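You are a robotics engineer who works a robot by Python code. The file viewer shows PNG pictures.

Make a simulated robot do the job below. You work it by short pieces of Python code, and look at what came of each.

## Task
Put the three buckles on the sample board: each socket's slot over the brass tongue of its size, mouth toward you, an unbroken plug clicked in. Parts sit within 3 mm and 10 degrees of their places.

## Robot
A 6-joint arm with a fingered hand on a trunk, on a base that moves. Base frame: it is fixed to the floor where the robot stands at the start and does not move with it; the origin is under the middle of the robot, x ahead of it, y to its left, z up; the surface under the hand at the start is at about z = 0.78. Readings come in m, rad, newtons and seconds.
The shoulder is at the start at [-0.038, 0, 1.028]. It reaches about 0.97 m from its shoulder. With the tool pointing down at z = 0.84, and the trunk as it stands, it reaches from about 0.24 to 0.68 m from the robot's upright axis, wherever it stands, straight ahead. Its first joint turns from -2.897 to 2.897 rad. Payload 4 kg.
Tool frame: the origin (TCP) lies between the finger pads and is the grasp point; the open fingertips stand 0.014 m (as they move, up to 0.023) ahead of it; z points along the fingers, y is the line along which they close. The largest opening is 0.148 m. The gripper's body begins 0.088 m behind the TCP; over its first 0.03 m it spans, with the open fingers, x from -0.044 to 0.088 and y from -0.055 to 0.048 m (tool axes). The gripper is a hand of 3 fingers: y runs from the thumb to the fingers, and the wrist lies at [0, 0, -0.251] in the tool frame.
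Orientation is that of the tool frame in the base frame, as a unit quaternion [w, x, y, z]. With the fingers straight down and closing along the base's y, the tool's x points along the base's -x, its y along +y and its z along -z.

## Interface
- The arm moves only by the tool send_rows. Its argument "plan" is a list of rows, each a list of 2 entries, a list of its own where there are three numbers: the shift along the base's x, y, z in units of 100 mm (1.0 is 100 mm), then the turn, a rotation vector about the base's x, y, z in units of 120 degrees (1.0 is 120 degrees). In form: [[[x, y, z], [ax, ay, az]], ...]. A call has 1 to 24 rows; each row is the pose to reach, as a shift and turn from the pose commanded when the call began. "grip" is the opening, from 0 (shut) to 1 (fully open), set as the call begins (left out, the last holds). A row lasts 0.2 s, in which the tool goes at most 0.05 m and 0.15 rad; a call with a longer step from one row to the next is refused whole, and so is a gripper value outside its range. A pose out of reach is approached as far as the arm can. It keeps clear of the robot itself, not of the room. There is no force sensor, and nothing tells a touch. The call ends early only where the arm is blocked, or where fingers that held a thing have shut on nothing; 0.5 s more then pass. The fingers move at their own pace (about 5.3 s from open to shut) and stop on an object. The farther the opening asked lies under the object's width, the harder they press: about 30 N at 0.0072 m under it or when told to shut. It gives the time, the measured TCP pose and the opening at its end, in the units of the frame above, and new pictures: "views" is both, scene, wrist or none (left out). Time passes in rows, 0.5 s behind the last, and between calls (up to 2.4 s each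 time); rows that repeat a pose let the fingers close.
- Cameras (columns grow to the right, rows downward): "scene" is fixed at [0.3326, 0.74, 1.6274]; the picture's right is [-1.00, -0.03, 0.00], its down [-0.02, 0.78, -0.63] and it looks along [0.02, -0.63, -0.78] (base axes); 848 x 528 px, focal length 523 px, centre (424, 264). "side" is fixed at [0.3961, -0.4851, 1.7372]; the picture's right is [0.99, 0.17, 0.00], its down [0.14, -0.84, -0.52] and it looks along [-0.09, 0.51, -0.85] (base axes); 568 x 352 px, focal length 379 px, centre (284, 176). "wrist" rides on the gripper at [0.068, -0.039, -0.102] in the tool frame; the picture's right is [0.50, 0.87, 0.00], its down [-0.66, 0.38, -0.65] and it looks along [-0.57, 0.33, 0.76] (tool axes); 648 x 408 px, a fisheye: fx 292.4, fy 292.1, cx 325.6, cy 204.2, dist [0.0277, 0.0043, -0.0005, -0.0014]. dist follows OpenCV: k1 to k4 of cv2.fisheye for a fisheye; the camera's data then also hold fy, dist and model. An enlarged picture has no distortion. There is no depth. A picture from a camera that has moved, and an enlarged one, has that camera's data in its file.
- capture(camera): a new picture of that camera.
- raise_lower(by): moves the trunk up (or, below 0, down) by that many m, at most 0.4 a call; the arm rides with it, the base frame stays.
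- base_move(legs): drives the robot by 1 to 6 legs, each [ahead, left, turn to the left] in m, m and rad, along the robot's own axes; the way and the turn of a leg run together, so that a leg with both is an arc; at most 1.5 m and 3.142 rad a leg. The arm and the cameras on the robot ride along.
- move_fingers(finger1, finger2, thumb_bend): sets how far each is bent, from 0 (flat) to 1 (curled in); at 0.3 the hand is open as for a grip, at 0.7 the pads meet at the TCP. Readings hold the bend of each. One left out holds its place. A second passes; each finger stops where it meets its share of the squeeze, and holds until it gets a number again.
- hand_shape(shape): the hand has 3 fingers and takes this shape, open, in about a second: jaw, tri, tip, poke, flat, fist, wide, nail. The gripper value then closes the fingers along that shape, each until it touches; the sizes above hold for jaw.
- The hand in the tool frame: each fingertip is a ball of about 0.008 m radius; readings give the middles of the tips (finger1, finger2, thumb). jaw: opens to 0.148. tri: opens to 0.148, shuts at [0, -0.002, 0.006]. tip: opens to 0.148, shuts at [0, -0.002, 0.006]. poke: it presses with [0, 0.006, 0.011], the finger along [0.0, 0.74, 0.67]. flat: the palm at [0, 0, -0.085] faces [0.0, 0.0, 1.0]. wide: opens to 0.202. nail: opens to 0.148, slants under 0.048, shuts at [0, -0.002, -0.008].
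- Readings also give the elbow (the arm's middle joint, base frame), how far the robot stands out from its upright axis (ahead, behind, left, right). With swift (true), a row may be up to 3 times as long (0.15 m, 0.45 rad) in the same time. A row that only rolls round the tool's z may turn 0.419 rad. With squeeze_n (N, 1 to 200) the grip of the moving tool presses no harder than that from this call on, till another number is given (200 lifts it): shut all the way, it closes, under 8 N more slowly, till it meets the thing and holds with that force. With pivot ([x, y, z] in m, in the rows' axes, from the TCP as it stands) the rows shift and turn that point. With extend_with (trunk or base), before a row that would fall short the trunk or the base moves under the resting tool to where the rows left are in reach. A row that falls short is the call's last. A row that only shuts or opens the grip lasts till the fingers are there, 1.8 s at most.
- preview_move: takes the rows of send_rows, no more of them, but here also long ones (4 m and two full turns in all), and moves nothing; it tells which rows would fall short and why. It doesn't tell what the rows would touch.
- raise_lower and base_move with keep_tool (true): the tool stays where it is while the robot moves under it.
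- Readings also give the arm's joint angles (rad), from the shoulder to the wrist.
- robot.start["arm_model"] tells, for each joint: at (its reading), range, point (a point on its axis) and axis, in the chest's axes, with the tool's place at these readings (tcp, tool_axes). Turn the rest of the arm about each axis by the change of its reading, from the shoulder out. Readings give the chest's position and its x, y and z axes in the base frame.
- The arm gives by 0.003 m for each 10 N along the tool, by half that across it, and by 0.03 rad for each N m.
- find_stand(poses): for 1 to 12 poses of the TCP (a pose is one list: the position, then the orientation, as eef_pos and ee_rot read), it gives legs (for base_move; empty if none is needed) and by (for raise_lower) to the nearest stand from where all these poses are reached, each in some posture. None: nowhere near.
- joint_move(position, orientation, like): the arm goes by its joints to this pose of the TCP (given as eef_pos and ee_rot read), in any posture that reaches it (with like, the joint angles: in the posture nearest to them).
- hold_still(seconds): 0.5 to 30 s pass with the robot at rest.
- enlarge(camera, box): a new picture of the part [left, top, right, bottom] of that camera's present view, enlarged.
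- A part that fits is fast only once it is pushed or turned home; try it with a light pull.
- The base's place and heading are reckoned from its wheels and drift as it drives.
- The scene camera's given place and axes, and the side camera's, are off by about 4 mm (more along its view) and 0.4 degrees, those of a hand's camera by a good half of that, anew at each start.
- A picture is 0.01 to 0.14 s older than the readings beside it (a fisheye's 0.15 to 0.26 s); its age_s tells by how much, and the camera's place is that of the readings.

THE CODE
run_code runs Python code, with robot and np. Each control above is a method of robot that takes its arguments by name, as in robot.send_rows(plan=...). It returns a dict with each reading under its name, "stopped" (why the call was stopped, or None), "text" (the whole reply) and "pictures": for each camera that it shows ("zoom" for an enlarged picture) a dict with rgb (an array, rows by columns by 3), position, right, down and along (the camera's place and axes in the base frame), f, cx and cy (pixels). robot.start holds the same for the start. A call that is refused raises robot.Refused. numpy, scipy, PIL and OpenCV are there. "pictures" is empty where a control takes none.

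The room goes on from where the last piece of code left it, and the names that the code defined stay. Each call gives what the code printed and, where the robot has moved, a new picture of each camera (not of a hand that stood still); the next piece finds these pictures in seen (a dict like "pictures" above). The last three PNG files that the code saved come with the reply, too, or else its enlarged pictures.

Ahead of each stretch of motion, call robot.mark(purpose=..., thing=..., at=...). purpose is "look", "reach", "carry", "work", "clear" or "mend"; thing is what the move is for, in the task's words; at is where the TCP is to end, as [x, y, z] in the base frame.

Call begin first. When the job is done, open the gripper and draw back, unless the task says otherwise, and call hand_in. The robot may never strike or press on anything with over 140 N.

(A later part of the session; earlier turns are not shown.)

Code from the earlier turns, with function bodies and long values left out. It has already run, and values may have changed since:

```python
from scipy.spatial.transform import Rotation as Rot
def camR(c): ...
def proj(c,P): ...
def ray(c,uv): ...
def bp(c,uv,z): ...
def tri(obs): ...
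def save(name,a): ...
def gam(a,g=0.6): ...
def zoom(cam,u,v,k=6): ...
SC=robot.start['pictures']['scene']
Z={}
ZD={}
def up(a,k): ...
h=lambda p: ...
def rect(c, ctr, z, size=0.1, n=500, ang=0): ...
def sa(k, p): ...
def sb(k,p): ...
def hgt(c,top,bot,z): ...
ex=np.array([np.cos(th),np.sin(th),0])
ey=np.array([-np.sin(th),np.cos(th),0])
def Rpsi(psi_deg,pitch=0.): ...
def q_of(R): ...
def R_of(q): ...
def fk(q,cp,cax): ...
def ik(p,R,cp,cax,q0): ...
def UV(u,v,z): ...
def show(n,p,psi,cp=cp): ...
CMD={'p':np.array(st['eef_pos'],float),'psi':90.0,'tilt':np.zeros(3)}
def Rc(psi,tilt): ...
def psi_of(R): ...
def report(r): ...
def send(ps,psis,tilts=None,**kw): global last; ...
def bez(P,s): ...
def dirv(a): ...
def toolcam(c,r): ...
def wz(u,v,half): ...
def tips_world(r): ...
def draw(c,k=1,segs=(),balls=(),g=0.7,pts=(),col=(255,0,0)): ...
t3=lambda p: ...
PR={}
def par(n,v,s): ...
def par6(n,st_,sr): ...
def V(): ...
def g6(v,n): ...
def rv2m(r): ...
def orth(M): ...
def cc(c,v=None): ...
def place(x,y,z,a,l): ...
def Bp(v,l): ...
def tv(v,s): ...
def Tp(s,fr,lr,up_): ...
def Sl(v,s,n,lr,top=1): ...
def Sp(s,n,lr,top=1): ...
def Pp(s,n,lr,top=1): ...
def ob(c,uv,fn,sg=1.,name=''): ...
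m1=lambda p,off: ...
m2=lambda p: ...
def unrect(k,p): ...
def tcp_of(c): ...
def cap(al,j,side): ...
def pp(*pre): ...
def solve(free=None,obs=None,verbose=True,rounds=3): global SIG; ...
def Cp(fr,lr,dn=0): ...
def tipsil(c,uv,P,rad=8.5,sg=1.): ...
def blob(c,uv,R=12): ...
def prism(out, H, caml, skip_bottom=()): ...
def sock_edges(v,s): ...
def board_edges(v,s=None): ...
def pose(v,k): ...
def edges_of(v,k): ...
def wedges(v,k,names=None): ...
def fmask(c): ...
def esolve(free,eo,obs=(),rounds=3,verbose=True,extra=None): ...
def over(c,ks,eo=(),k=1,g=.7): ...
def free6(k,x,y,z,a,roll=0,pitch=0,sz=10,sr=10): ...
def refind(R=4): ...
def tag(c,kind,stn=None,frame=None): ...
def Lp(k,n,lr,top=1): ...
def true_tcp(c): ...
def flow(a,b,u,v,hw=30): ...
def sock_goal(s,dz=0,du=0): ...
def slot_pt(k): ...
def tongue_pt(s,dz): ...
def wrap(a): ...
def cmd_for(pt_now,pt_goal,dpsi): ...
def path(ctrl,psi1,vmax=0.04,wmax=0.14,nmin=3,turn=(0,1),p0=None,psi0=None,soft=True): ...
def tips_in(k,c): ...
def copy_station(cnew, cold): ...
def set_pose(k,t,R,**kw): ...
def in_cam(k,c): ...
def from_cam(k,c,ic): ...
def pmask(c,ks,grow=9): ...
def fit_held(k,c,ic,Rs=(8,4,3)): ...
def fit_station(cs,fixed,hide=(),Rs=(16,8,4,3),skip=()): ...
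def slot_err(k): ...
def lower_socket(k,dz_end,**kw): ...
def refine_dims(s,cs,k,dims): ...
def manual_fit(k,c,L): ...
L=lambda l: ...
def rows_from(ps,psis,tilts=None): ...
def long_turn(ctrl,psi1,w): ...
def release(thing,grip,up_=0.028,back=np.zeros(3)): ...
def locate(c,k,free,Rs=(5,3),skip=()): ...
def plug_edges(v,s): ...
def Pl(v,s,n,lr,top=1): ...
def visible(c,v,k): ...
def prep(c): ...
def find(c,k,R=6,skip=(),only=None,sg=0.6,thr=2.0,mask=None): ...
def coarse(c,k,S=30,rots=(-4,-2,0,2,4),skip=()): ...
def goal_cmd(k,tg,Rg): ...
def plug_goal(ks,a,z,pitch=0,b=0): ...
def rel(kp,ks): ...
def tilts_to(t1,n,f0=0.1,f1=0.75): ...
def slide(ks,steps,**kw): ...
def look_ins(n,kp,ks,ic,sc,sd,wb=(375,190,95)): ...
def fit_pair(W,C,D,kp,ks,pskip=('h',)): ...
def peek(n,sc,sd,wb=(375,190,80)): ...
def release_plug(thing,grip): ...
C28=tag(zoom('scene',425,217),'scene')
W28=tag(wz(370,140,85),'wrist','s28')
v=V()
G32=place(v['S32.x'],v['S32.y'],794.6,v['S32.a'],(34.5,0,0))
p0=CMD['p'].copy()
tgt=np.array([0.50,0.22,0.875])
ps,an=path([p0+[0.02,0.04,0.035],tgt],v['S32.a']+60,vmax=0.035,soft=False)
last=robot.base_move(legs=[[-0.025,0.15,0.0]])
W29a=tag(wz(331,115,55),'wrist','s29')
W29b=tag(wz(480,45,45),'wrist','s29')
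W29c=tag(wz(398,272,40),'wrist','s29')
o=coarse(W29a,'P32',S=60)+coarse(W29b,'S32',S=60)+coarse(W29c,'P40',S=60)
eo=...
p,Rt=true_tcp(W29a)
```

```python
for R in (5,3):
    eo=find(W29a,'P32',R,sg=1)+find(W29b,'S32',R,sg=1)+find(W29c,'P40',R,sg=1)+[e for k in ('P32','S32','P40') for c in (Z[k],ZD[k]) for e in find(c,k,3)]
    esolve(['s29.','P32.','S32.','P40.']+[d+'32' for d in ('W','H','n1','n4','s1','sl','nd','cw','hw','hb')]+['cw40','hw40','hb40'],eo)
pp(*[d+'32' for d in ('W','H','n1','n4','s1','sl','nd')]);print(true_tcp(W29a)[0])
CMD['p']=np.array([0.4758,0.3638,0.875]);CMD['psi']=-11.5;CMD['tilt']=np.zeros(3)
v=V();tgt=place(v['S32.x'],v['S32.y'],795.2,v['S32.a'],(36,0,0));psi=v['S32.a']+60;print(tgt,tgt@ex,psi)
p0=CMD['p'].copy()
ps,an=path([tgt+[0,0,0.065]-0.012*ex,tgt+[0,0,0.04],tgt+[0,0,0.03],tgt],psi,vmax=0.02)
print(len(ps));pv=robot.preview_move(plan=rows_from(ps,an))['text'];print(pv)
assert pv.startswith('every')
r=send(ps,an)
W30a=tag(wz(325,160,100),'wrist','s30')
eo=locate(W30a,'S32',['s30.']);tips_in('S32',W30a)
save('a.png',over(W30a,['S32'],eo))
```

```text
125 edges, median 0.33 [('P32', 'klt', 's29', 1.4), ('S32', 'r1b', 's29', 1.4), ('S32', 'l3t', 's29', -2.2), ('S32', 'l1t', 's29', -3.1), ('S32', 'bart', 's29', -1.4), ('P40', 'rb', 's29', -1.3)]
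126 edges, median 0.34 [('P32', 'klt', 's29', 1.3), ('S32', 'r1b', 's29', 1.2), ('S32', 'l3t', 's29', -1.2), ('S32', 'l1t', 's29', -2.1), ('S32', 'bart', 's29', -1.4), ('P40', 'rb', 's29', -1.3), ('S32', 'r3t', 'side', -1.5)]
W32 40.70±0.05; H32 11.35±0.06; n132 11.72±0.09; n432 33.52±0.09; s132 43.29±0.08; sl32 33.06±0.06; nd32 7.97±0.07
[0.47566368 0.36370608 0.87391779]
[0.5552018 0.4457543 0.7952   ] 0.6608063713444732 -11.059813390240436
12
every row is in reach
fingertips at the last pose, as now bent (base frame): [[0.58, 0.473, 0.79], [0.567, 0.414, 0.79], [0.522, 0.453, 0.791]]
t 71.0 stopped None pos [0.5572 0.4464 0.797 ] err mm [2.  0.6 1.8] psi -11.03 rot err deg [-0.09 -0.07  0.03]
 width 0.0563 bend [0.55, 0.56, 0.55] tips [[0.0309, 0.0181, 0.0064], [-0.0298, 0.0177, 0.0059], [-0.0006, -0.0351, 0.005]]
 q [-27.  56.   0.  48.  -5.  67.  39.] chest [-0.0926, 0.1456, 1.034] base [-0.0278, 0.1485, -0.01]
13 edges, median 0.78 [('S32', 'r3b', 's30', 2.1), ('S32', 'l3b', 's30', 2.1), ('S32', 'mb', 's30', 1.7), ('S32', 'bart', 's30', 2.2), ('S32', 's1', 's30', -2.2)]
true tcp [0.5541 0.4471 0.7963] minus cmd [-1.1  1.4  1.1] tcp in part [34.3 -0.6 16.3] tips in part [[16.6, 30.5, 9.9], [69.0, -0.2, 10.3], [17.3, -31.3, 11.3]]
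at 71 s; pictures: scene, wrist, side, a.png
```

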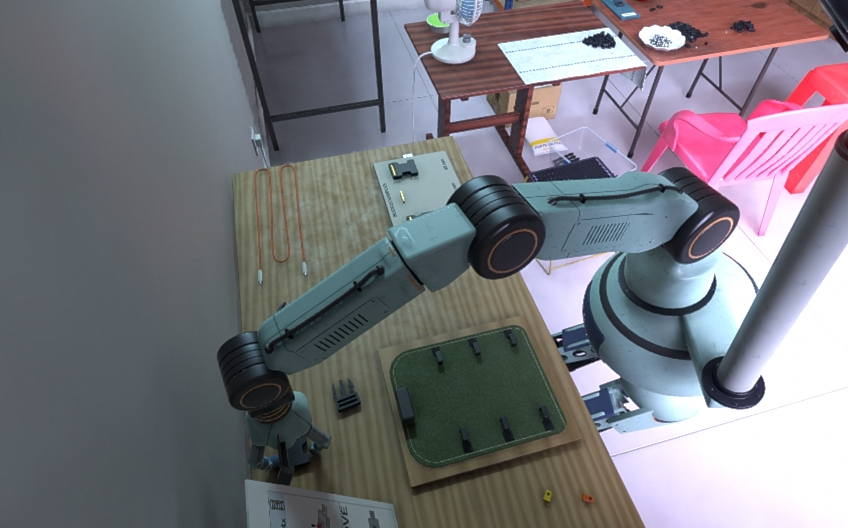

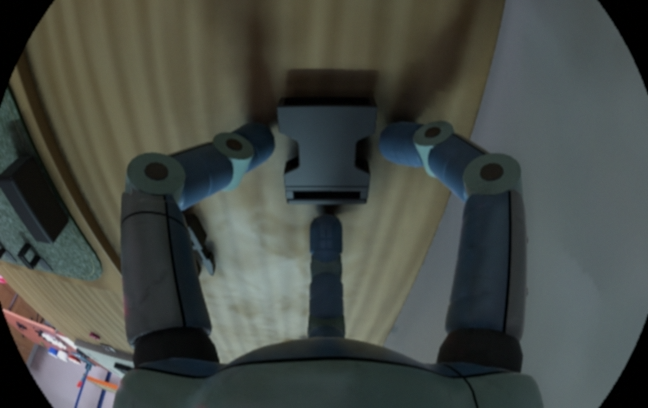

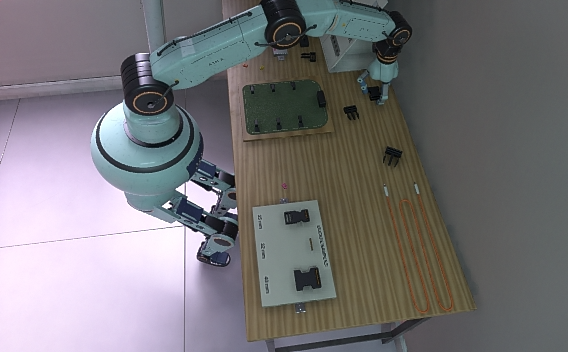

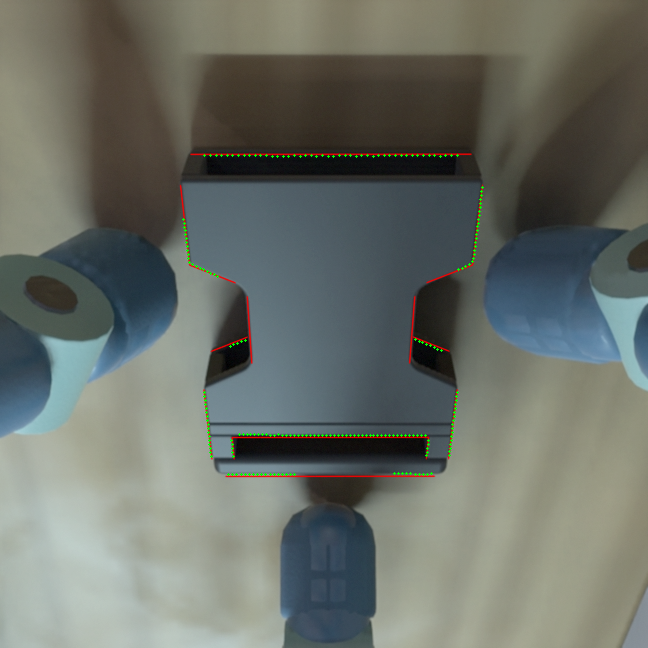

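```python
_se=sock_edges
def sock_edges(v,s):
    E=_se(v,s);p,q,_=E['mt'];E['mt']=(p,q,'abs');del E['mb'];return E
for R in (6,3): eo=find(W30a,'S32',R);esolve(['s30.'],eo)
tips_in('S32',W30a)
t,R=pose(V(),'S32');cur=(true_tcp(W30a)[0]*1000-t)@R;d=np.array([35.8,0,14.5])-cur;d[2]=np.clip(d[2],-2.2,-0.8);print(d)
assert np.abs(d).max()<4
p=CMD['p']+R@d/1000
r=send([p]*4,[CMD['psi']]*4,grip=0.15,squeeze_n=10)
W31a=tag(wz(325,160,100),'wrist','s31');D31=tag(zoom('side',374,92),'side')
v=V();free6('S32a',v['S32.x'],v['S32.y'],780,v['S32.a'],sr=5)
eo=locate(W31a,'S32a',['S32a']);pp('S32a');tips_in('S32a',W31a);ic31=in_cam('S32a',W31a)
save('a.png',np.hstack([over(W31a,['S32a'],eo)[:528],over(D31,[],k=2)[100:628,350:850]]))
```

```text
13 edges, median 0.49 [('S32', 'r3b', 's30', 3.5), ('S32', 'l3b', 's30', 3.2), ('S32', 'bart', 's30', 1.4), ('S32', 's1', 's30', -1.3)]
11 edges, median 0.32 []
true tcp [0.5542 0.4467 0.7962] minus cmd [-1.  1.  1.] tcp in part [34.7 -0.6 16.2] tips in part [[17.1, 30.5, 9.7], [69.4, -0.2, 10.4], [17.7, -31.3, 11.1]]
[ 1.05710067  0.63623007 -1.66674038]
t 72.2 stopped None pos [0.5552 0.4451 0.7944] err mm [-0.9  0.1  0.9] psi -11.03 rot err deg [-0.09 -0.07  0.03]
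 width 0.0317 bend [0.64, 0.63, 0.62] tips [[0.018, 0.0097, 0.0037], [-0.0201, 0.0109, 0.0048], [0.0007, -0.021, 0.0052]]
 q [-27.  56.   0.  49.  -5.  66.  39.] chest [-0.0925, 0.1456, 1.034] base [-0.0278, 0.1485, -0.01]
7 edges, median 0.61 [('S32a', 'mt', 's31', -0.5), ('S32a', 's1', 's31', -0.2)]
S32a.x 542.27±0.06; S32a.y 477.49±1.65; S32a.z 781.59±2.84; S32a.a -69.93±0.35; S32a.roll -2.54±0.41; S32a.pitch 1.22±1.63
true tcp [0.5549 0.4448 0.7941] minus cmd [-1.2 -0.2  0.5] tcp in part [34.8  0.1 13.2] tips in part [[24.5, 17.9, 10.1], [57.8, -0.8, 8.9], [23.5, -17.3, 7.0]]
at 72 s; pictures: scene, wrist, side, a.png
```

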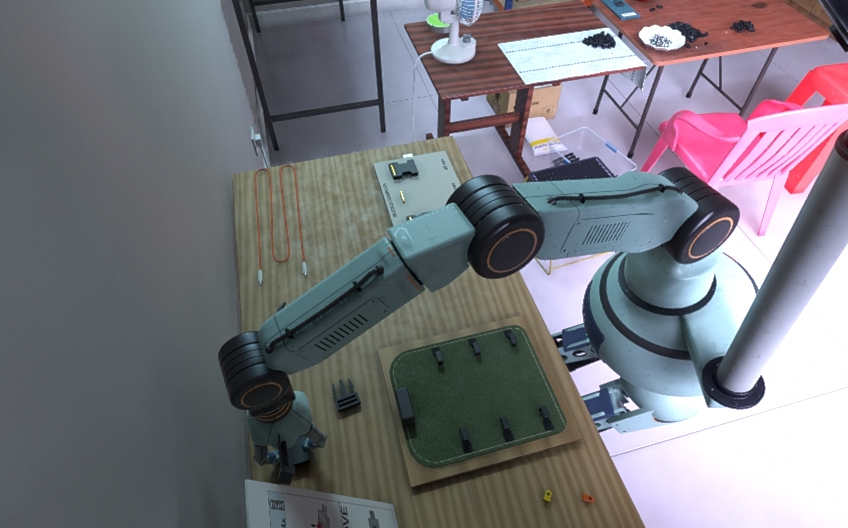

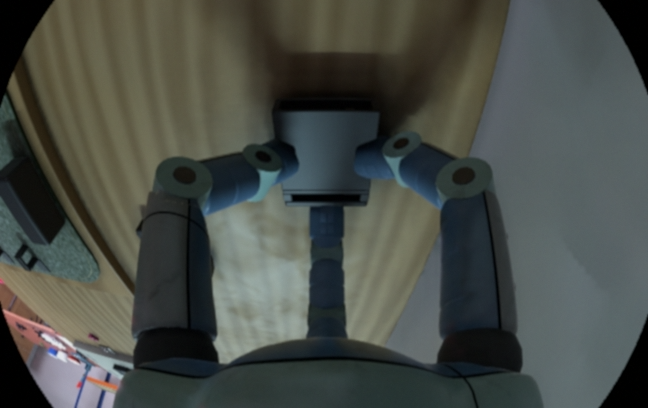

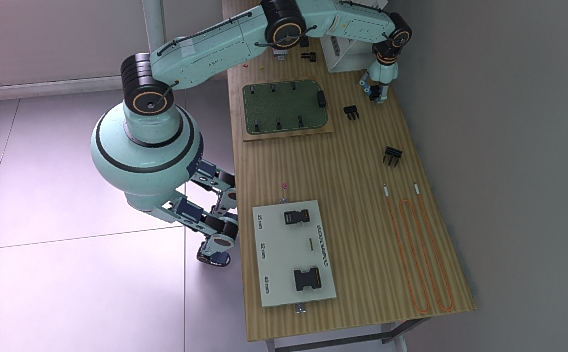

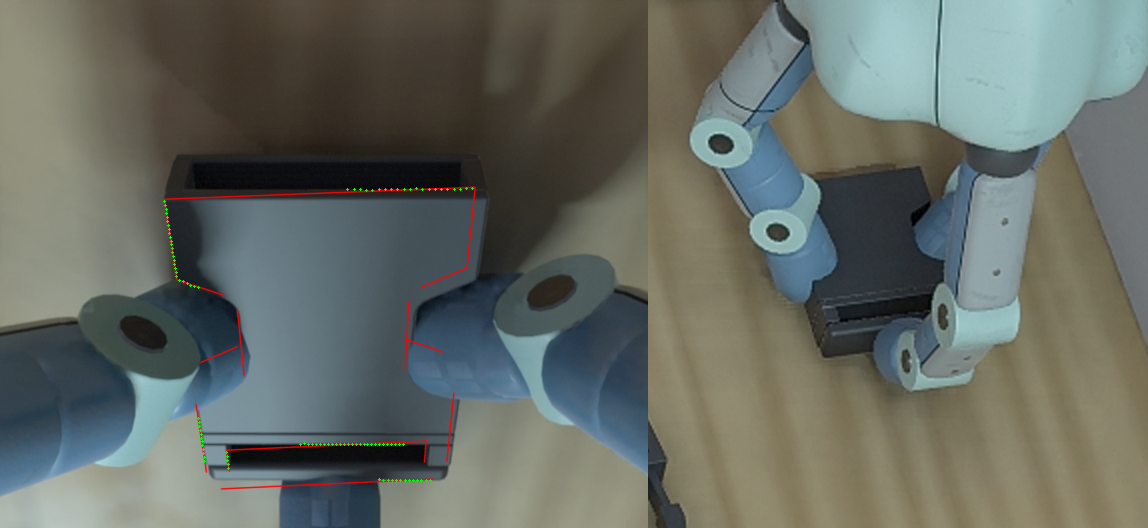

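```python
v=V();free6('S32a',v['S32.x'],v['S32.y'],784,v['S32.a'],sr=12)
ic=manual_fit('S32a',W31a,[((489,197),'m',1,1),((165,198),'m',-1,1),((428,444),'s1',1,1),((227,444),'s1',-1,1),((478,277),'n1',1,1),((177,278),'n1',-1,1)])
ic31=fit_held('S32a',W31a,ic,Rs=(4,3));pp('S32a');tips_in('S32a',W31a)
robot.mark(purpose='carry',thing='32 mm socket',at=[0.399,-0.122,0.808])
p0=CMD['p'].copy();ps=[p0+[0,0,z]-ex*z*0.5 for z in (0.002,0.006,0.010,0.012,0.0125)]
r=send(ps,[CMD['psi']]*len(ps))
W32a=tag(wz(325,160,80),'wrist','s32');D32=tag(zoom('side',374,92),'side')
ic32=fit_held('S32b',W32a,ic31,Rs=(12,6,3));pp('S32b');tips_in('S32b',W32a)
save('a.png',np.hstack([over(W32a,['S32b'])[60:588],over(D32,['S32b'],k=2)[100:628,350:850]]))
```

```text
rms 0.3 []
9 edges, median 0.3 []
S32a.x 542.83±0.05; S32a.y 480.47±0.16; S32a.z 787.47±0.29; S32a.a -70.98±0.11; S32a.roll 0.05±0.26; S32a.pitch 6.26±0.20
true tcp [0.5549 0.4448 0.7941] minus cmd [-1.2 -0.2  0.5] tcp in part [36.8 -0.2 10.7] tips in part [[26.5, 17.2, 5.8], [60.0, -0.8, 8.4], [26.3, -18.0, 4.3]]
t 73.5 stopped None pos [0.5505 0.4435 0.8072] err mm [0.3 0.4 1.2] psi -11.03 rot err deg [-0.02 -0.16  0.03]
 width 0.0312 bend [0.64, 0.63, 0.62] tips [[0.018, 0.0097, 0.0037], [-0.0201, 0.0109, 0.0048], [0.0007, -0.021, 0.0052]]
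 q [-27.  53.   0.  51.  -5.  66.  39.] chest [-0.0926, 0.1456, 1.034] base [-0.0278, 0.1485, -0.01]
10 edges, median 0.46 []
S32b.x 537.35±0.04; S32b.y 478.20±0.07; S32b.z 800.15±0.12; S32b.a -71.38±0.05; S32b.roll 0.45±0.19; S32b.pitch 6.12±0.10
true tcp [0.5489 0.4428 0.8072] minus cmd [-1.3 -0.3  1.2] tcp in part [36.2 -0.3 11. ] tips in part [[25.9, 17.0, 6.0], [59.5, -0.8, 8.7], [25.8, -18.2, 4.8]]
at 74 s; pictures: scene, wrist, side, a.png
```

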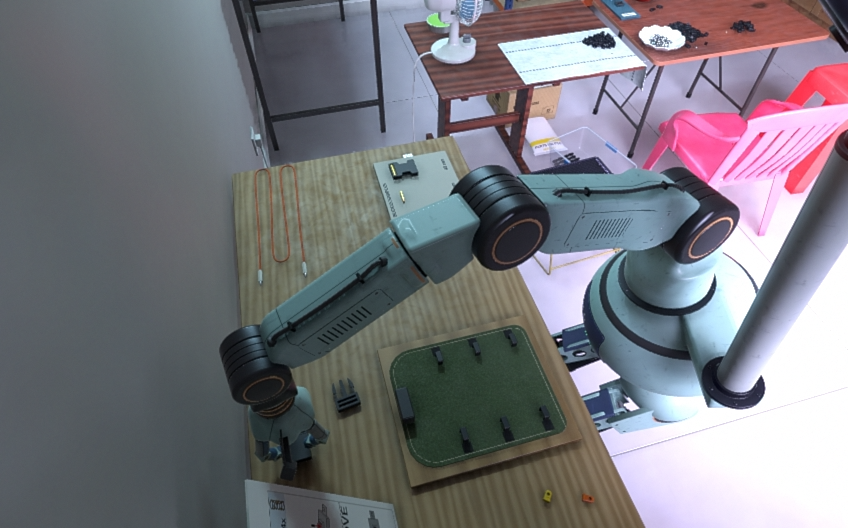

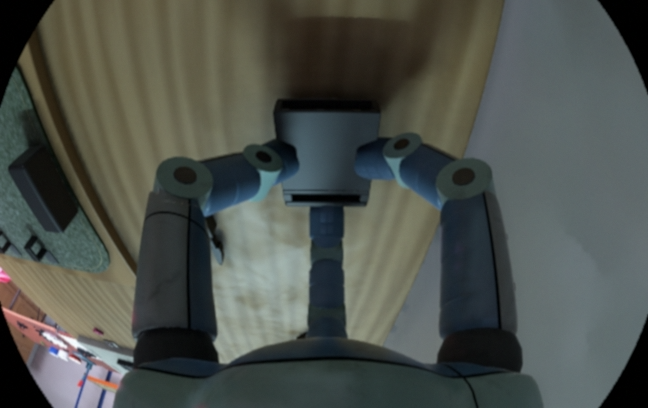

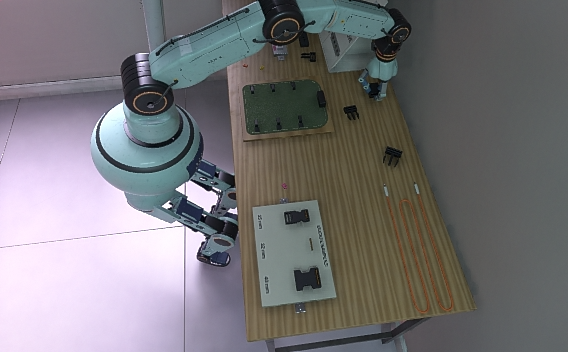

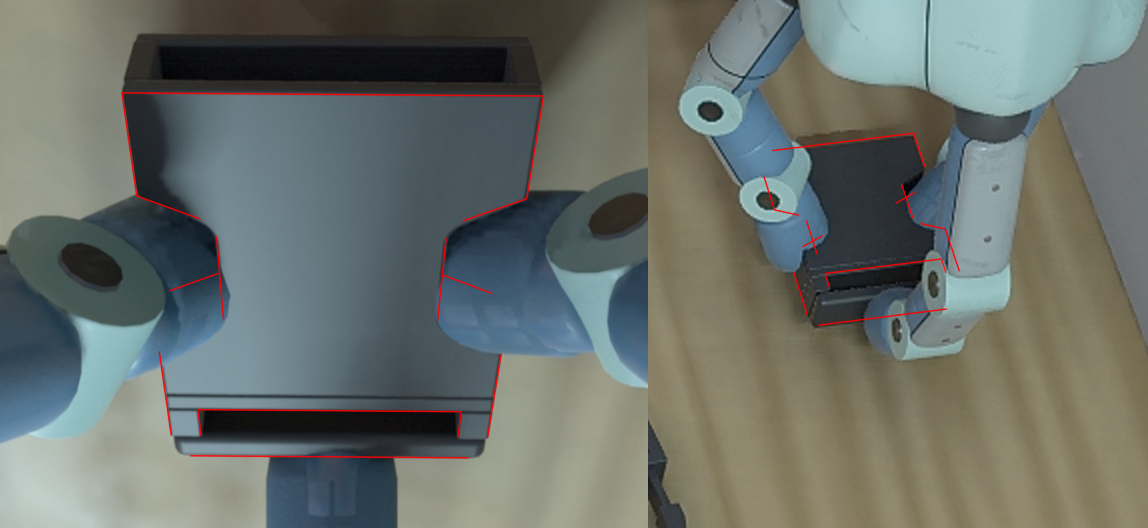

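```python
v=V();Rg=rv2m([0,0,np.radians(v['B.a'])])@rv2m([0,np.radians(3),0]);tg=tongue_pt(32,18)*1000-Rg@np.array([v['s132']+v['sw']/2,0,3.5])
tgt,psi,tl=goal_cmd('S32b',tg,Rg);print(tgt,psi,np.degrees(tl))
p0=CMD['p'].copy()
ps,an=path([p0+[0,0,0.04]-0.015*ex,p0+[-0.03,-0.05,0.06],tgt+[0.03,0.08,0.045],tgt+[0,0,0.025],tgt],psi,vmax=0.033,turn=(0.15,0.8))
T=tilts_to(tl,len(ps),0.3,0.8);print(len(ps));pv=robot.preview_move(plan=rows_from(ps,an,T))['text'];print(pv);assert pv.startswith('every')
r=send(ps,an,T)
W33a=tag(wz(325,160,80),'wrist','s33');W33b=tag(wz(325,190,150),'wrist','s33');C33=tag(zoom('scene',408,192),'scene');D33=tag(zoom('side',307,244),'side')
ic33=fit_held('S32c',W33a,ic32,Rs=(10,5,3));slot_err('S32c')
save('a.png',np.hstack([over(W33b,['S32c','B'])[60:588],over(C33,['S32c'],k=2)[250:778,600:1100],over(D33,['S32c'],k=2)[100:628,350:850]]))
```

```text
[ 0.40073188 -0.12008593  0.82208067] 77.3438197970051 [ 0.48263498 -3.11218458 -0.0294914 ]
24
every row is in reach
fingertips at the last pose, as now bent (base frame): [[0.386, -0.106, 0.818], [0.423, -0.113, 0.819], [0.397, -0.14, 0.817]]
t 78.8 stopped None pos [ 0.4019 -0.1187  0.8223] err mm [1.2 1.4 0.2] psi 77.27 rot err deg [ 0.37 -2.92 -0.1 ]
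 width 0.0312 bend [0.64, 0.63, 0.62] tips [[0.017, 0.0112, 0.0045], [-0.0193, 0.0118, 0.005], [-0.0001, -0.02, 0.0034]]
 q [  31.   29.    0.   99.   11.   41. -117.] chest [-0.0926, 0.1456, 1.034] base [-0.0278, 0.1485, -0.01]
9 edges, median 0.25 [('S32c', 'r1t', 's33', -1.7)]
slot - tongue (u,v,z) [ 1.01  0.76 18.23] yaw -0.33 roll -0.93 pitch 2.6
at 79 s; pictures: scene, wrist, side, a.png
```

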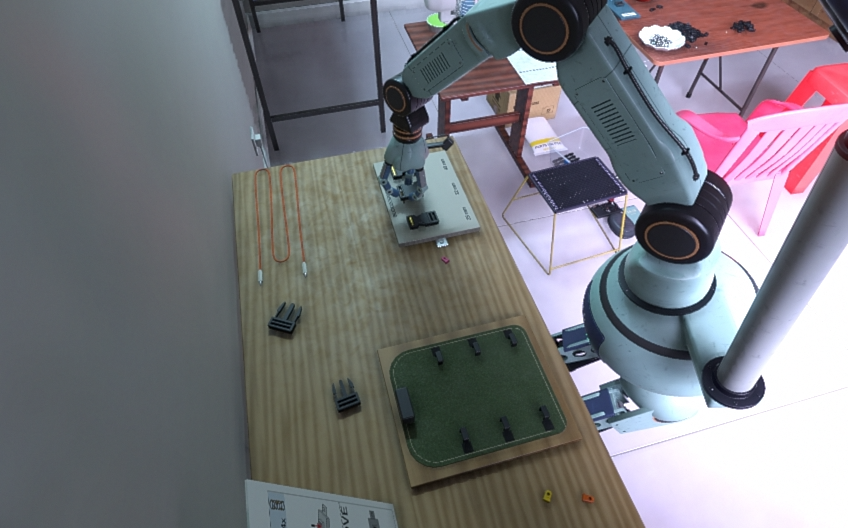

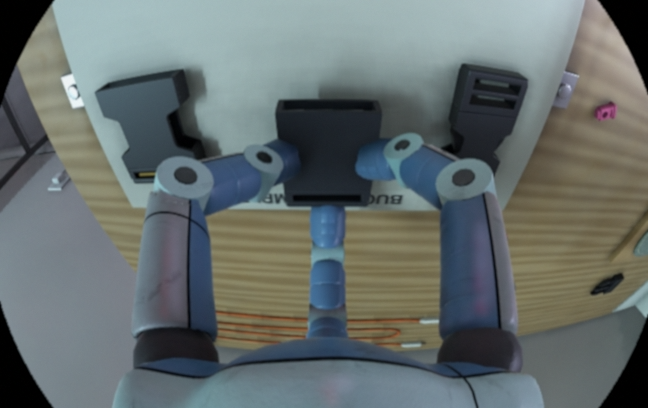

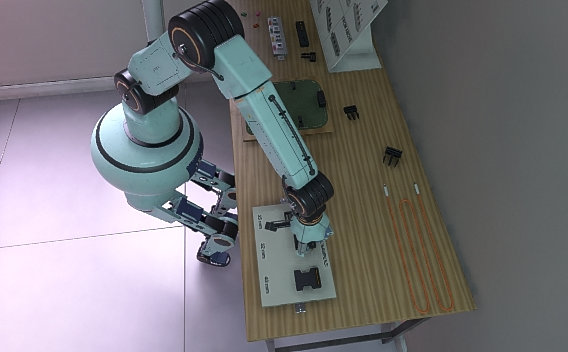

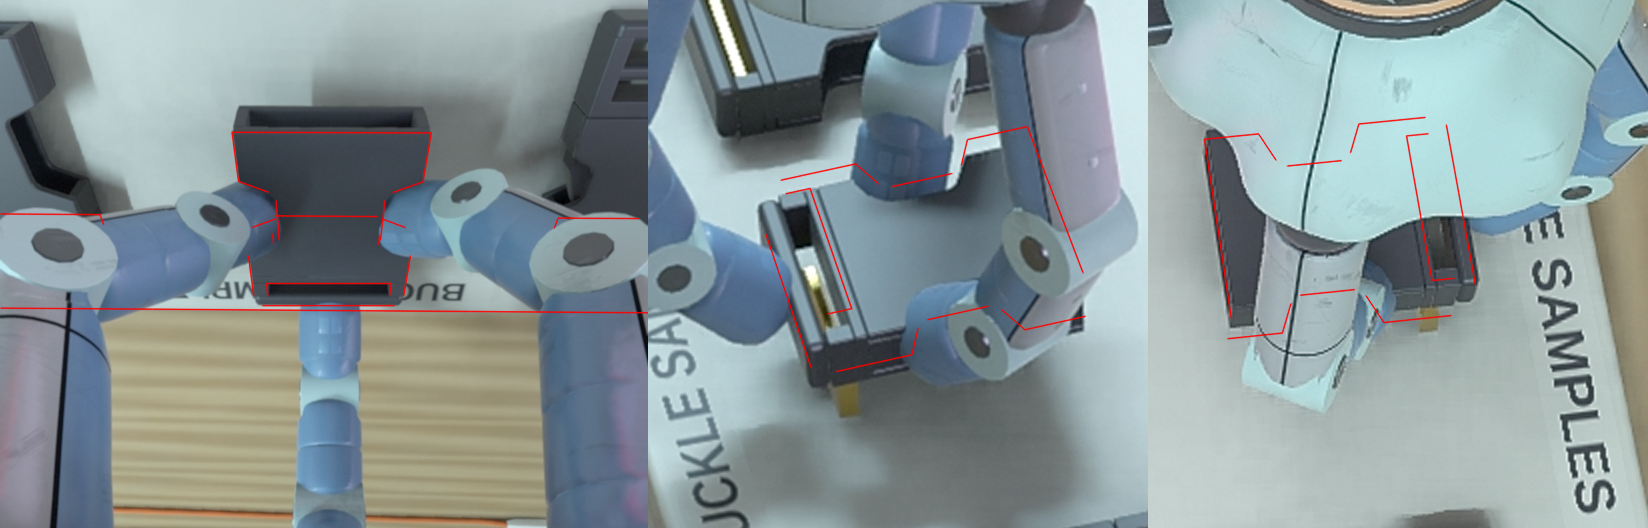

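```python
W33c=tag(wz(135,125,75),'wrist','s33');W33d=tag(wz(525,130,75),'wrist','s33')
for i in range(3): PR[f's33.t{i}'][2]=4;PR[f's33.r{i}'][2]=0.4
eo=fit_station([W33b,W33c,W33d],['B'],hide=['S32c','S40g','S25h'],skip=['T'],Rs=(25,12,6,3));from_cam('S32c',W33a,ic33);slot_err('S32c')
for R in (5,4,3):
    e2=eo+find(W33a,'S32c',3)+find(W33c,'S40g',4,only=['m','r0','r1','r2','l0'])+find(C33,'S32c',R,only=['bar','s','l4','r4','r0'])+find(D33,'S32c',R,only=['r0','r4','sr']);esolve(['s33.','S32c'],e2)
slot_err('S32c');tips_in('S32c',W33a);pp('s33')
save('a.png',np.hstack([over(W33c,['B','S40g'],e2)[:528],over(C33,['S32c','B'],e2,k=2)[250:778,600:1100],over(D33,['S32c','B'],e2,k=2)[100:628,350:850]]))
```

```text
3 edges, median 0.12 []
slot - tongue (u,v,z) [ 1.77  3.34 17.35] yaw -0.31 roll -0.99 pitch 2.68
27 edges, median 0.27 [('S32c', 'r1t', 's33', -2.3), ('S32c', 'barb', 'scene', 2.2)]
27 edges, median 0.29 [('S32c', 'r1t', 's33', -1.9), ('S32c', 'barb', 'scene', 2.1)]
27 edges, median 0.25 [('S32c', 'r1t', 's33', -2.1)]
slot - tongue (u,v,z) [ 2.02  3.49 17.15] yaw -0.25 roll -0.88 pitch 2.6
true tcp [ 0.4017 -0.118   0.8225] minus cmd [0.9 2.1 0.4] tcp in part [36.  -0.9 11.1] tips in part [[27.2, 17.2, 5.8], [58.9, -0.2, 8.3], [26.5, -18.3, 6.7]]
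s33.t0 2.79±0.15; s33.r0 0.13±0.07; s33.t1 0.33±0.17; s33.r1 -0.02±0.05; s33.t2 1.31±0.10; s33.r2 -0.12±0.03
at 79 s; pictures: a.png
```

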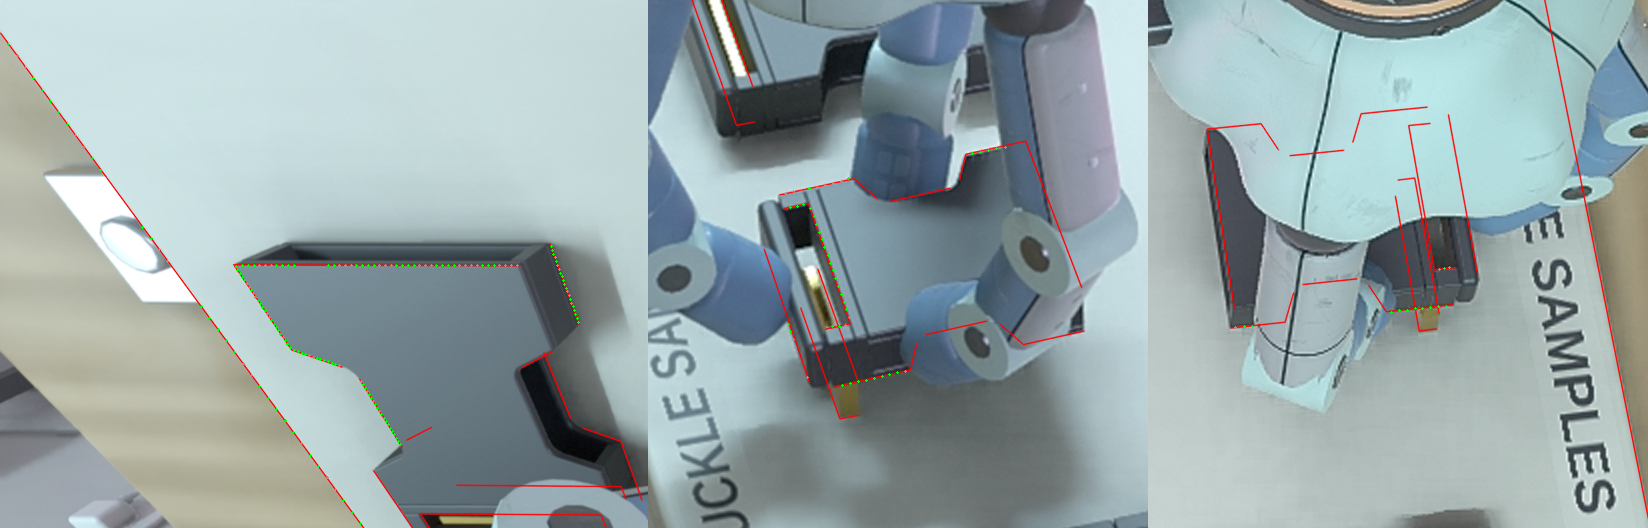

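```python
p0=CMD['p'].copy();d=-0.0018*ex-0.0031*ey
fx=[.55,.95,1,1,1,1,1,1];fz=[.04,.14,.3,.48,.68,.86,.97,1]
r=send([p0+d*a-[0,0,0.0139*b] for a,b in zip(fx,fz)],[CMD['psi']+0.2]*8)
W34a=tag(wz(325,160,80),'wrist','s34');C34=tag(zoom('scene',408,192),'scene');D34=tag(zoom('side',307,244),'side');W34b=tag(wz(325,190,150),'wrist','s34');W34c=tag(wz(125,135,75),'wrist','s34');W34d=tag(wz(535,140,75),'wrist','s34')
for i in range(3): PR[f's34.t{i}'][2]=4;PR[f's34.t{i}'][0]=PR[f's33.t{i}'][0]
ic34=fit_held('S32d',W34a,ic33,Rs=(10,5,3));print(ic33[0],ic34[0])
eo=fit_station([W34b,W34c,W34d],['B'],hide=['S32d','S40g','S25h'],skip=['T'],Rs=(25,12,6,3));from_cam('S32d',W34a,ic34);slot_err('S32d')
save('a.png',np.hstack([over(W34a,[])[60:588],over(C34,[],k=2)[250:778,600:1100],over(D34,[],k=2)[100:628,350:850]]))
```

```text
t 80.6 stopped None pos [ 0.4014 -0.1224  0.8073] err mm [ 1.5  1.2 -0.9] psi 77.15 rot err deg [ 0.37 -2.92 -0.41]
 width 0.0316 bend [0.64, 0.63, 0.62] tips [[0.0177, 0.0109, 0.0042], [-0.0173, 0.0108, 0.004], [-0.0001, -0.02, 0.0034]]
 q [  31.   30.    0.   99.   12.   40. -117.] chest [-0.0926, 0.1455, 1.034] base [-0.0278, 0.1485, -0.01]
8 edges, median 0.18 []
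[  1.25258961 -42.41947332 113.52081782] [  1.18053169 -42.54522382 113.50747598]
3 edges, median 0.22 []
slot - tongue (u,v,z) [-0.5  -0.21  3.96] yaw -0.32 roll -1.02 pitch 2.39
at 81 s; pictures: scene, wrist, side, a.png
```

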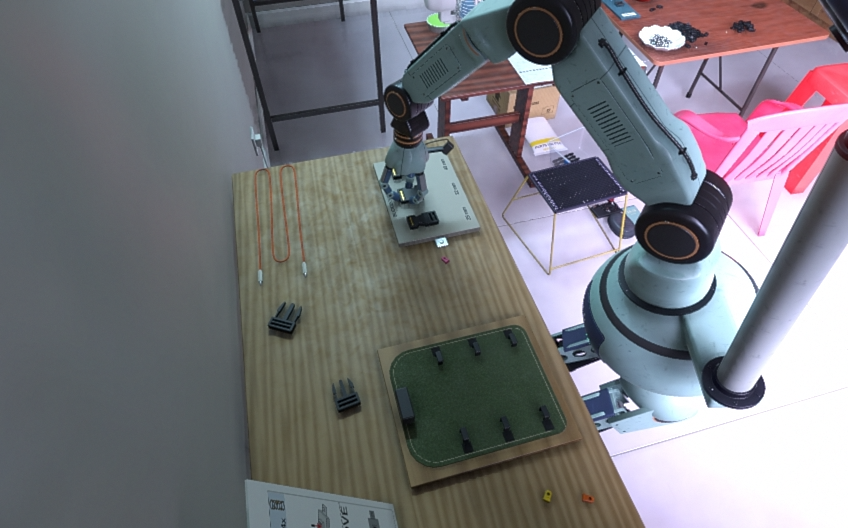

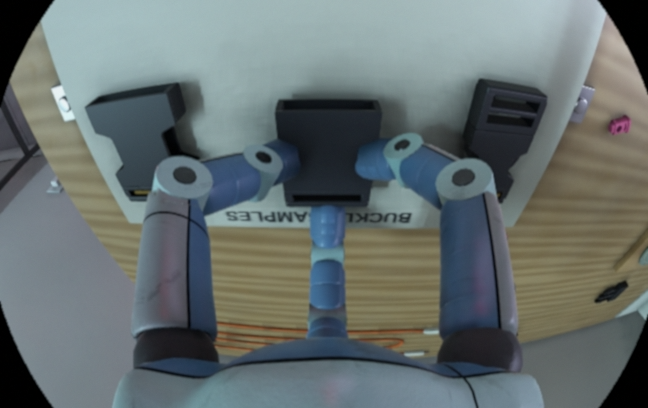

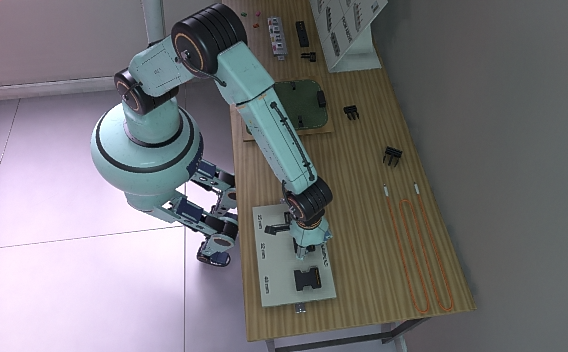

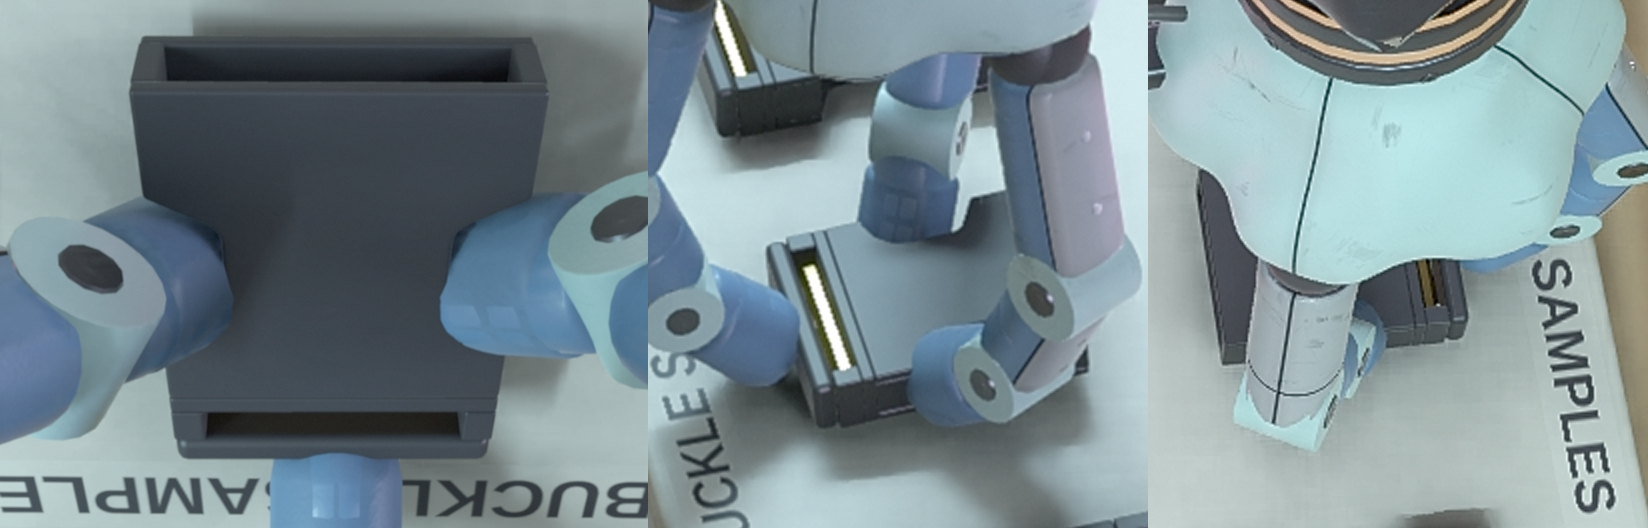

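```python
p0=CMD['p'].copy();end=p0+[0,0,0.032]
robot.mark(purpose='clear',thing='32 mm socket',at=[float(x) for x in end])
send([p0],[CMD['psi']],grip=0.47)
r=send([p0+(end-p0)*f for f in (.12,.42,.8,.97,1)],[CMD['psi']]*5,[CMD['tilt']*f for f in (1,.8,.4,.1,0)])
W35a=tag(wz(325,125,70),'wrist','s35');C35=tag(zoom('scene',408,192),'scene');D35=tag(zoom('side',307,244),'side')
v=V();g=sock_goal(32)*1000;free6('S32h',*g,v['B.a'],sz=2,sr=2)
for i in range(3): PR[f's35.t{i}'][2]=4;PR[f's35.t{i}'][0]=PR[f's33.t{i}'][0]
locate(W35a,'S32h',['s35.'])
for R in (4,3): eo=find(W35a,'S32h',R)+find(C35,'S32h',R,only=['bar','s','l4','l0','r4'])+find(D35,'S32h',R,only=['r0','r4','r2','bar','m']);esolve(['s35.','S32h'],eo)
slot_err('S32h')
save('a.png',np.hstack([over(W35a,['S32h'],eo)[60:588],over(C35,['S32h'],eo,k=2)[250:778,600:1100],over(D35,['S32h'],eo,k=2)[100:628,350:850]]))
```

```text
t 81.9 stopped None pos [ 0.4016 -0.1219  0.8093] err mm [1.7 1.7 1.1] psi 77.27 rot err deg [ 0.39 -2.81 -0.3 ]
 width 0.0708 bend [0.5, 0.51, 0.52] tips [[0.041, 0.0235, 0.0048], [-0.0365, 0.0224, 0.006], [0.0002, -0.042, 0.006]]
 q [  32.   30.    0.   99.   12.   40. -117.] chest [-0.0926, 0.1456, 1.034] base [-0.0278, 0.1485, -0.01]
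t 83.3 stopped None pos [ 0.4012 -0.1223  0.8403] err mm [1.3 1.3 0.1] psi 77.6 rot err deg [-0.23  0.02  0.05]
 width 0.0689 bend [0.51, 0.51, 0.51] tips [[0.037, 0.0219, 0.0058], [-0.0365, 0.0224, 0.006], [0.0002, -0.042, 0.006]]
 q [  31.   28.    0.   96.    7.   47. -113.] chest [-0.0925, 0.1456, 1.034] base [-0.0278, 0.1485, -0.01]
11 edges, median 0.33 [('S32h', 'r3b', 's35', -1.1)]
24 edges, median 0.47 [('S32h', 'r1t', 's35', -1.5), ('S32h', 'r3b', 's35', -1.1), ('S32h', 'l3b', 's35', -1.2), ('S32h', 'l1t', 's35', -1.8), ('S32h', 'sr', 's35', 3.2), ('S32h', 'mt', 'side', -2.7)]
22 edges, median 0.4 [('S32h', 'r1t', 's35', -1.4), ('S32h', 'l3b', 's35', -1.1), ('S32h', 'l1t', 's35', -1.7)]
slot - tongue (u,v,z) [0.56 0.38 0.23] yaw -0.11 roll -0.05 pitch 0.43
at 83 s; pictures: scene, wrist, side, a.png
```

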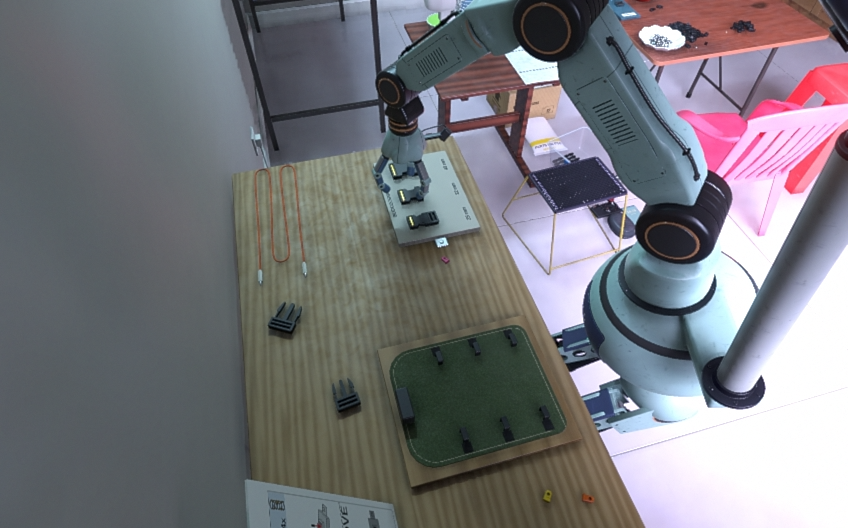

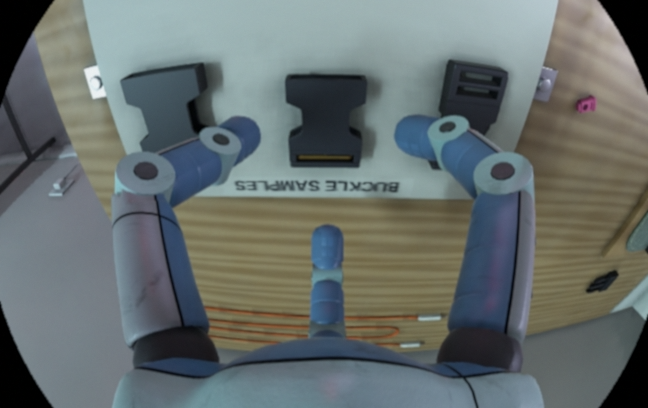

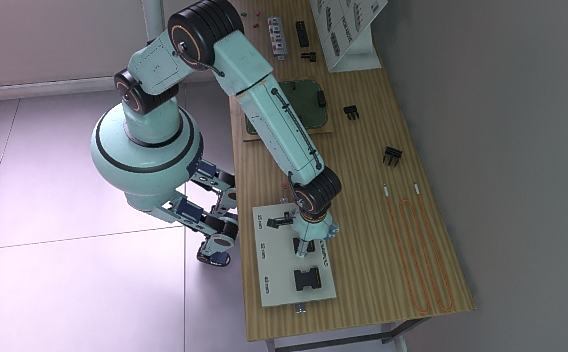

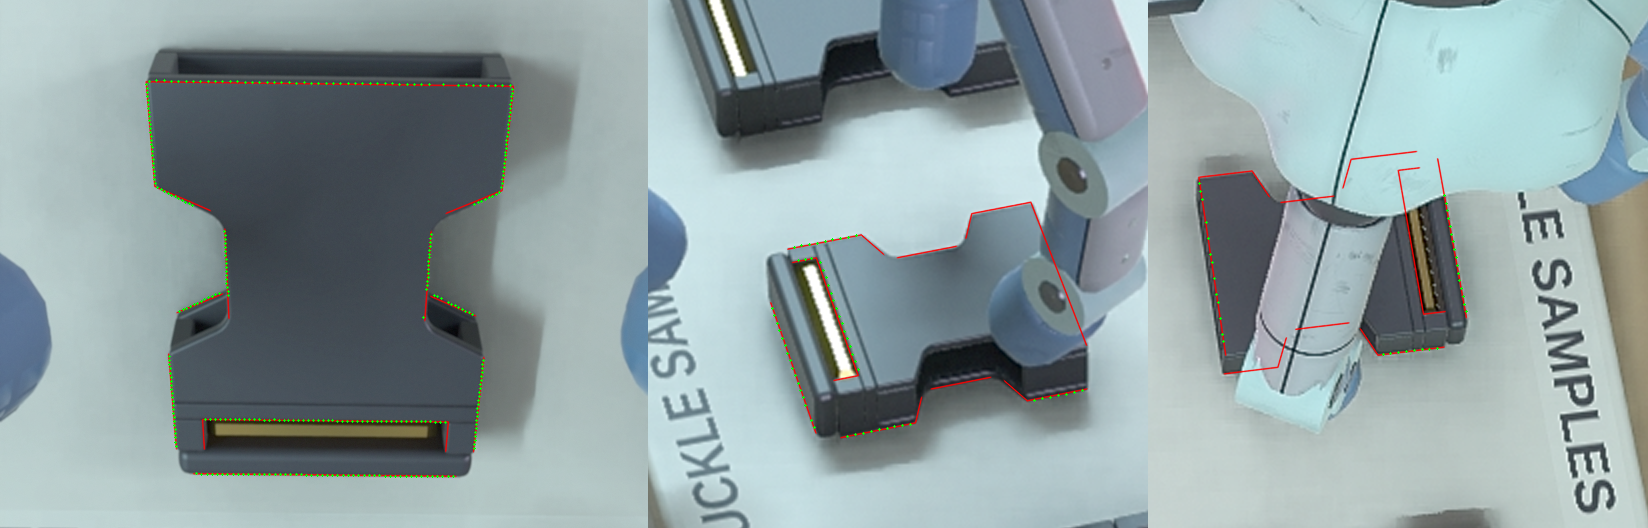

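```python
v=V();tgt=place(v['P40.x'],v['P40.y'],794.3,v['P40.a'],(-27,0,0))-[-0.0004,0.0008,0];psi=v['P40.a']+240;print(tgt,tgt@ex,psi)
p0=CMD['p'].copy()
ps,an=path([p0+[0.02,0.05,0.025],tgt+[0,0,0.06]-0.03*ex,tgt+[0,0,0.045],tgt+[0,0,0.03],tgt],psi,vmax=0.032,turn=(0,0.6))
print(len(ps));pv=robot.preview_move(plan=rows_from(ps,an))['text'];print(pv);assert pv.startswith('every')
robot.mark(purpose='reach',thing='40 mm plug',at=[float(x) for x in tgt])
r=send(ps,an)
W36a=tag(wz(325,125,90),'wrist','s36');C36=tag(zoom('scene',285,320),'scene');D36=tag(zoom('side',393,155),'side')
for i in range(3): PR[f's36.t{i}'][2]=3
eo=locate(W36a,'P40',['s36.']);tips_in('P40',W36a)
save('a.png',over(W36a,['P40'],eo))
```

```text
[0.62437937 0.23674647 0.7943    ] 0.6662373766822652 135.0207278284607
19
every row is in reach
fingertips at the last pose, as now bent (base frame): [[0.584, 0.227, 0.789], [0.636, 0.279, 0.789], [0.655, 0.208, 0.789]]
t 87.3 stopped None pos [0.6262 0.2381 0.7948] err mm [1.8 1.4 0.5] psi 134.77 rot err deg [-0.11 -0.04 -0.25]
 width 0.0688 bend [0.52, 0.51, 0.51] tips [[0.0362, 0.0213, 0.0059], [-0.0365, 0.0224, 0.006], [0.0002, -0.042, 0.006]]
 q [  -8.   57.    0.   44.   -2.   68. -127.] chest [-0.0929, 0.1455, 1.034] base [-0.0278, 0.1485, -0.01]
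16 edges, median 0.57 [('P40', 'w1', 's36', 1.4)]
true tcp [0.626  0.2394 0.794 ] minus cmd [ 1.6  2.6 -0.3] tcp in part [-29.3   1.5  14. ] tips in part [[-8.9, -35.3, 8.1], [-72.1, 0.7, 7.9], [-7.7, 37.6, 8.1]]
at 87 s; pictures: scene, wrist, side, a.png
```

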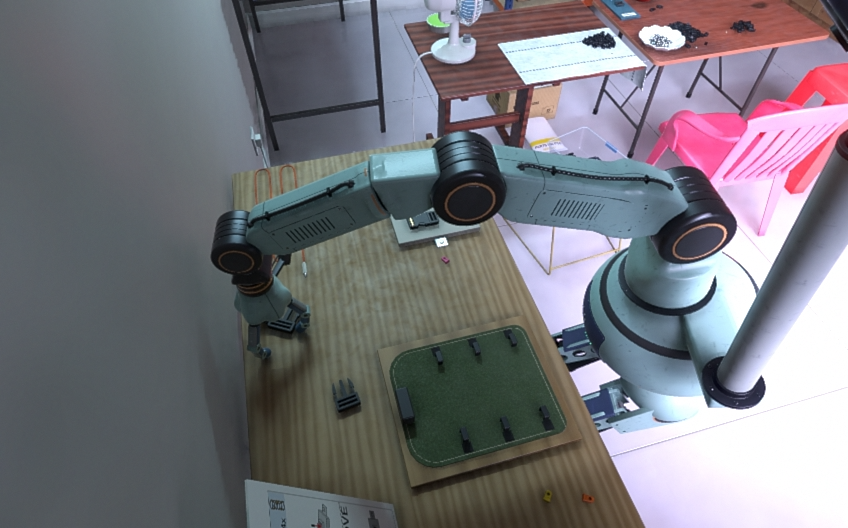

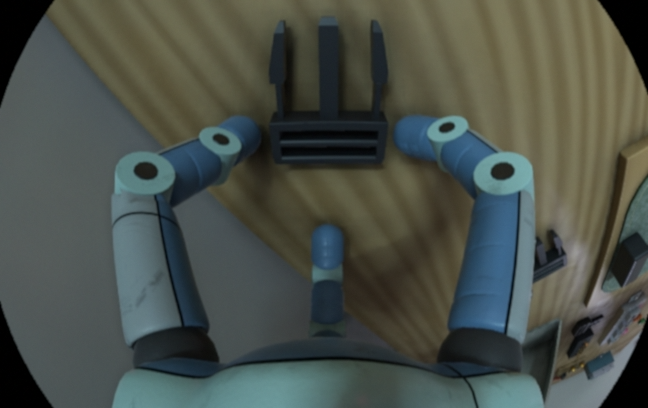

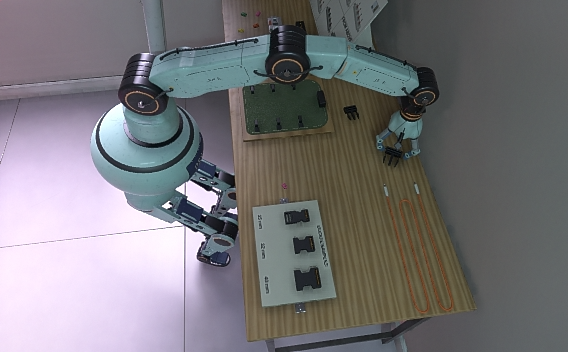

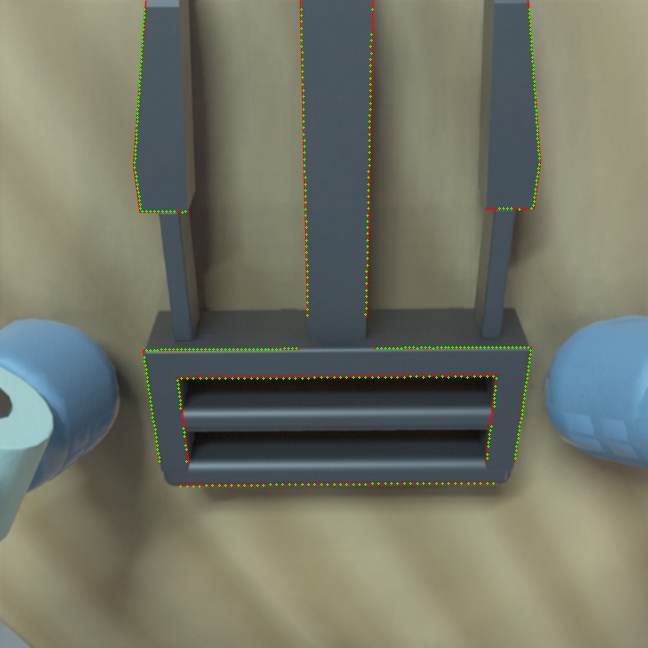

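```python
for R in (4,3): eo=find(W36a,'P40',R,sg=1)+find(W29c,'P40',R,sg=1)+find(Z['P40'],'P40',3);esolve(['s36.','cw40','hw40','hb40','pp40'],eo)
pp('cw40','hw40','hb40','pp40');PR['pp40'][0]=40.3
t,R=pose(V(),'P40');p=CMD['p']+R@np.array([2.5,-0.9,0.5])/1000
r=send([p,p,p],[CMD['psi']+0.3]*3,grip=0.318,squeeze_n=12)
W37a=tag(wz(325,115,100),'wrist','s37');D37=tag(zoom('side',393,155),'side')
from_cam('P40a',W37a,in_cam('P40',W36a))
eo=locate(W37a,'P40a',['P40a'],Rs=(12,6,3));pp('P40a');tips_in('P40a',W37a);ic37=in_cam('P40a',W37a)
save('a.png',np.hstack([over(W37a,['P40a'],eo)[60:588],over(D37,[],k=2)[100:628,350:850]]))
```

```text
50 edges, median 0.34 [('P40', 'w1', 's36', 1.3), ('P40', 'rb', 's29', -1.3)]
50 edges, median 0.34 [('P40', 'rb', 's29', -1.3)]
pp40 41.75±0.38; cw40 3.63±0.04; hw40 22.75±0.04; hb40 15.96±0.05
t 88.3 stopped None pos [0.6245 0.2343 0.7934] err mm [ 1.6 -0.3 -1.4] psi 135.18 rot err deg [-0.15  0.06 -0.14]
 width 0.0493 bend [0.57, 0.68, 0.56] tips [[0.0244, 0.0216, 0.005], [-0.015, 0.0091, -0.0006], [-0.0004, -0.0332, 0.0045]]
 q [  -8.   56.    0.   46.   -2.   68. -127.] chest [-0.0926, 0.1455, 1.034] base [-0.0278, 0.1485, -0.01]
9 edges, median 0.65 [('P40a', 'hrt', 's37', 1.3)]
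P40a.x 614.79±0.07; P40a.y 211.31±0.10; P40a.z 778.81±0.13; P40a.a -110.98±0.10; P40a.roll -1.84±0.42; P40a.pitch 4.05±0.39
true tcp [0.6241 0.2335 0.7936] minus cmd [ 1.3 -1.1 -1.2] tcp in part [-25.    0.3  13. ] tips in part [[-11.1, -29.1, 8.1], [-42.4, -1.9, 12.3], [-11.7, 31.0, 10.4]]
at 88 s; pictures: scene, wrist, side, a.png
```

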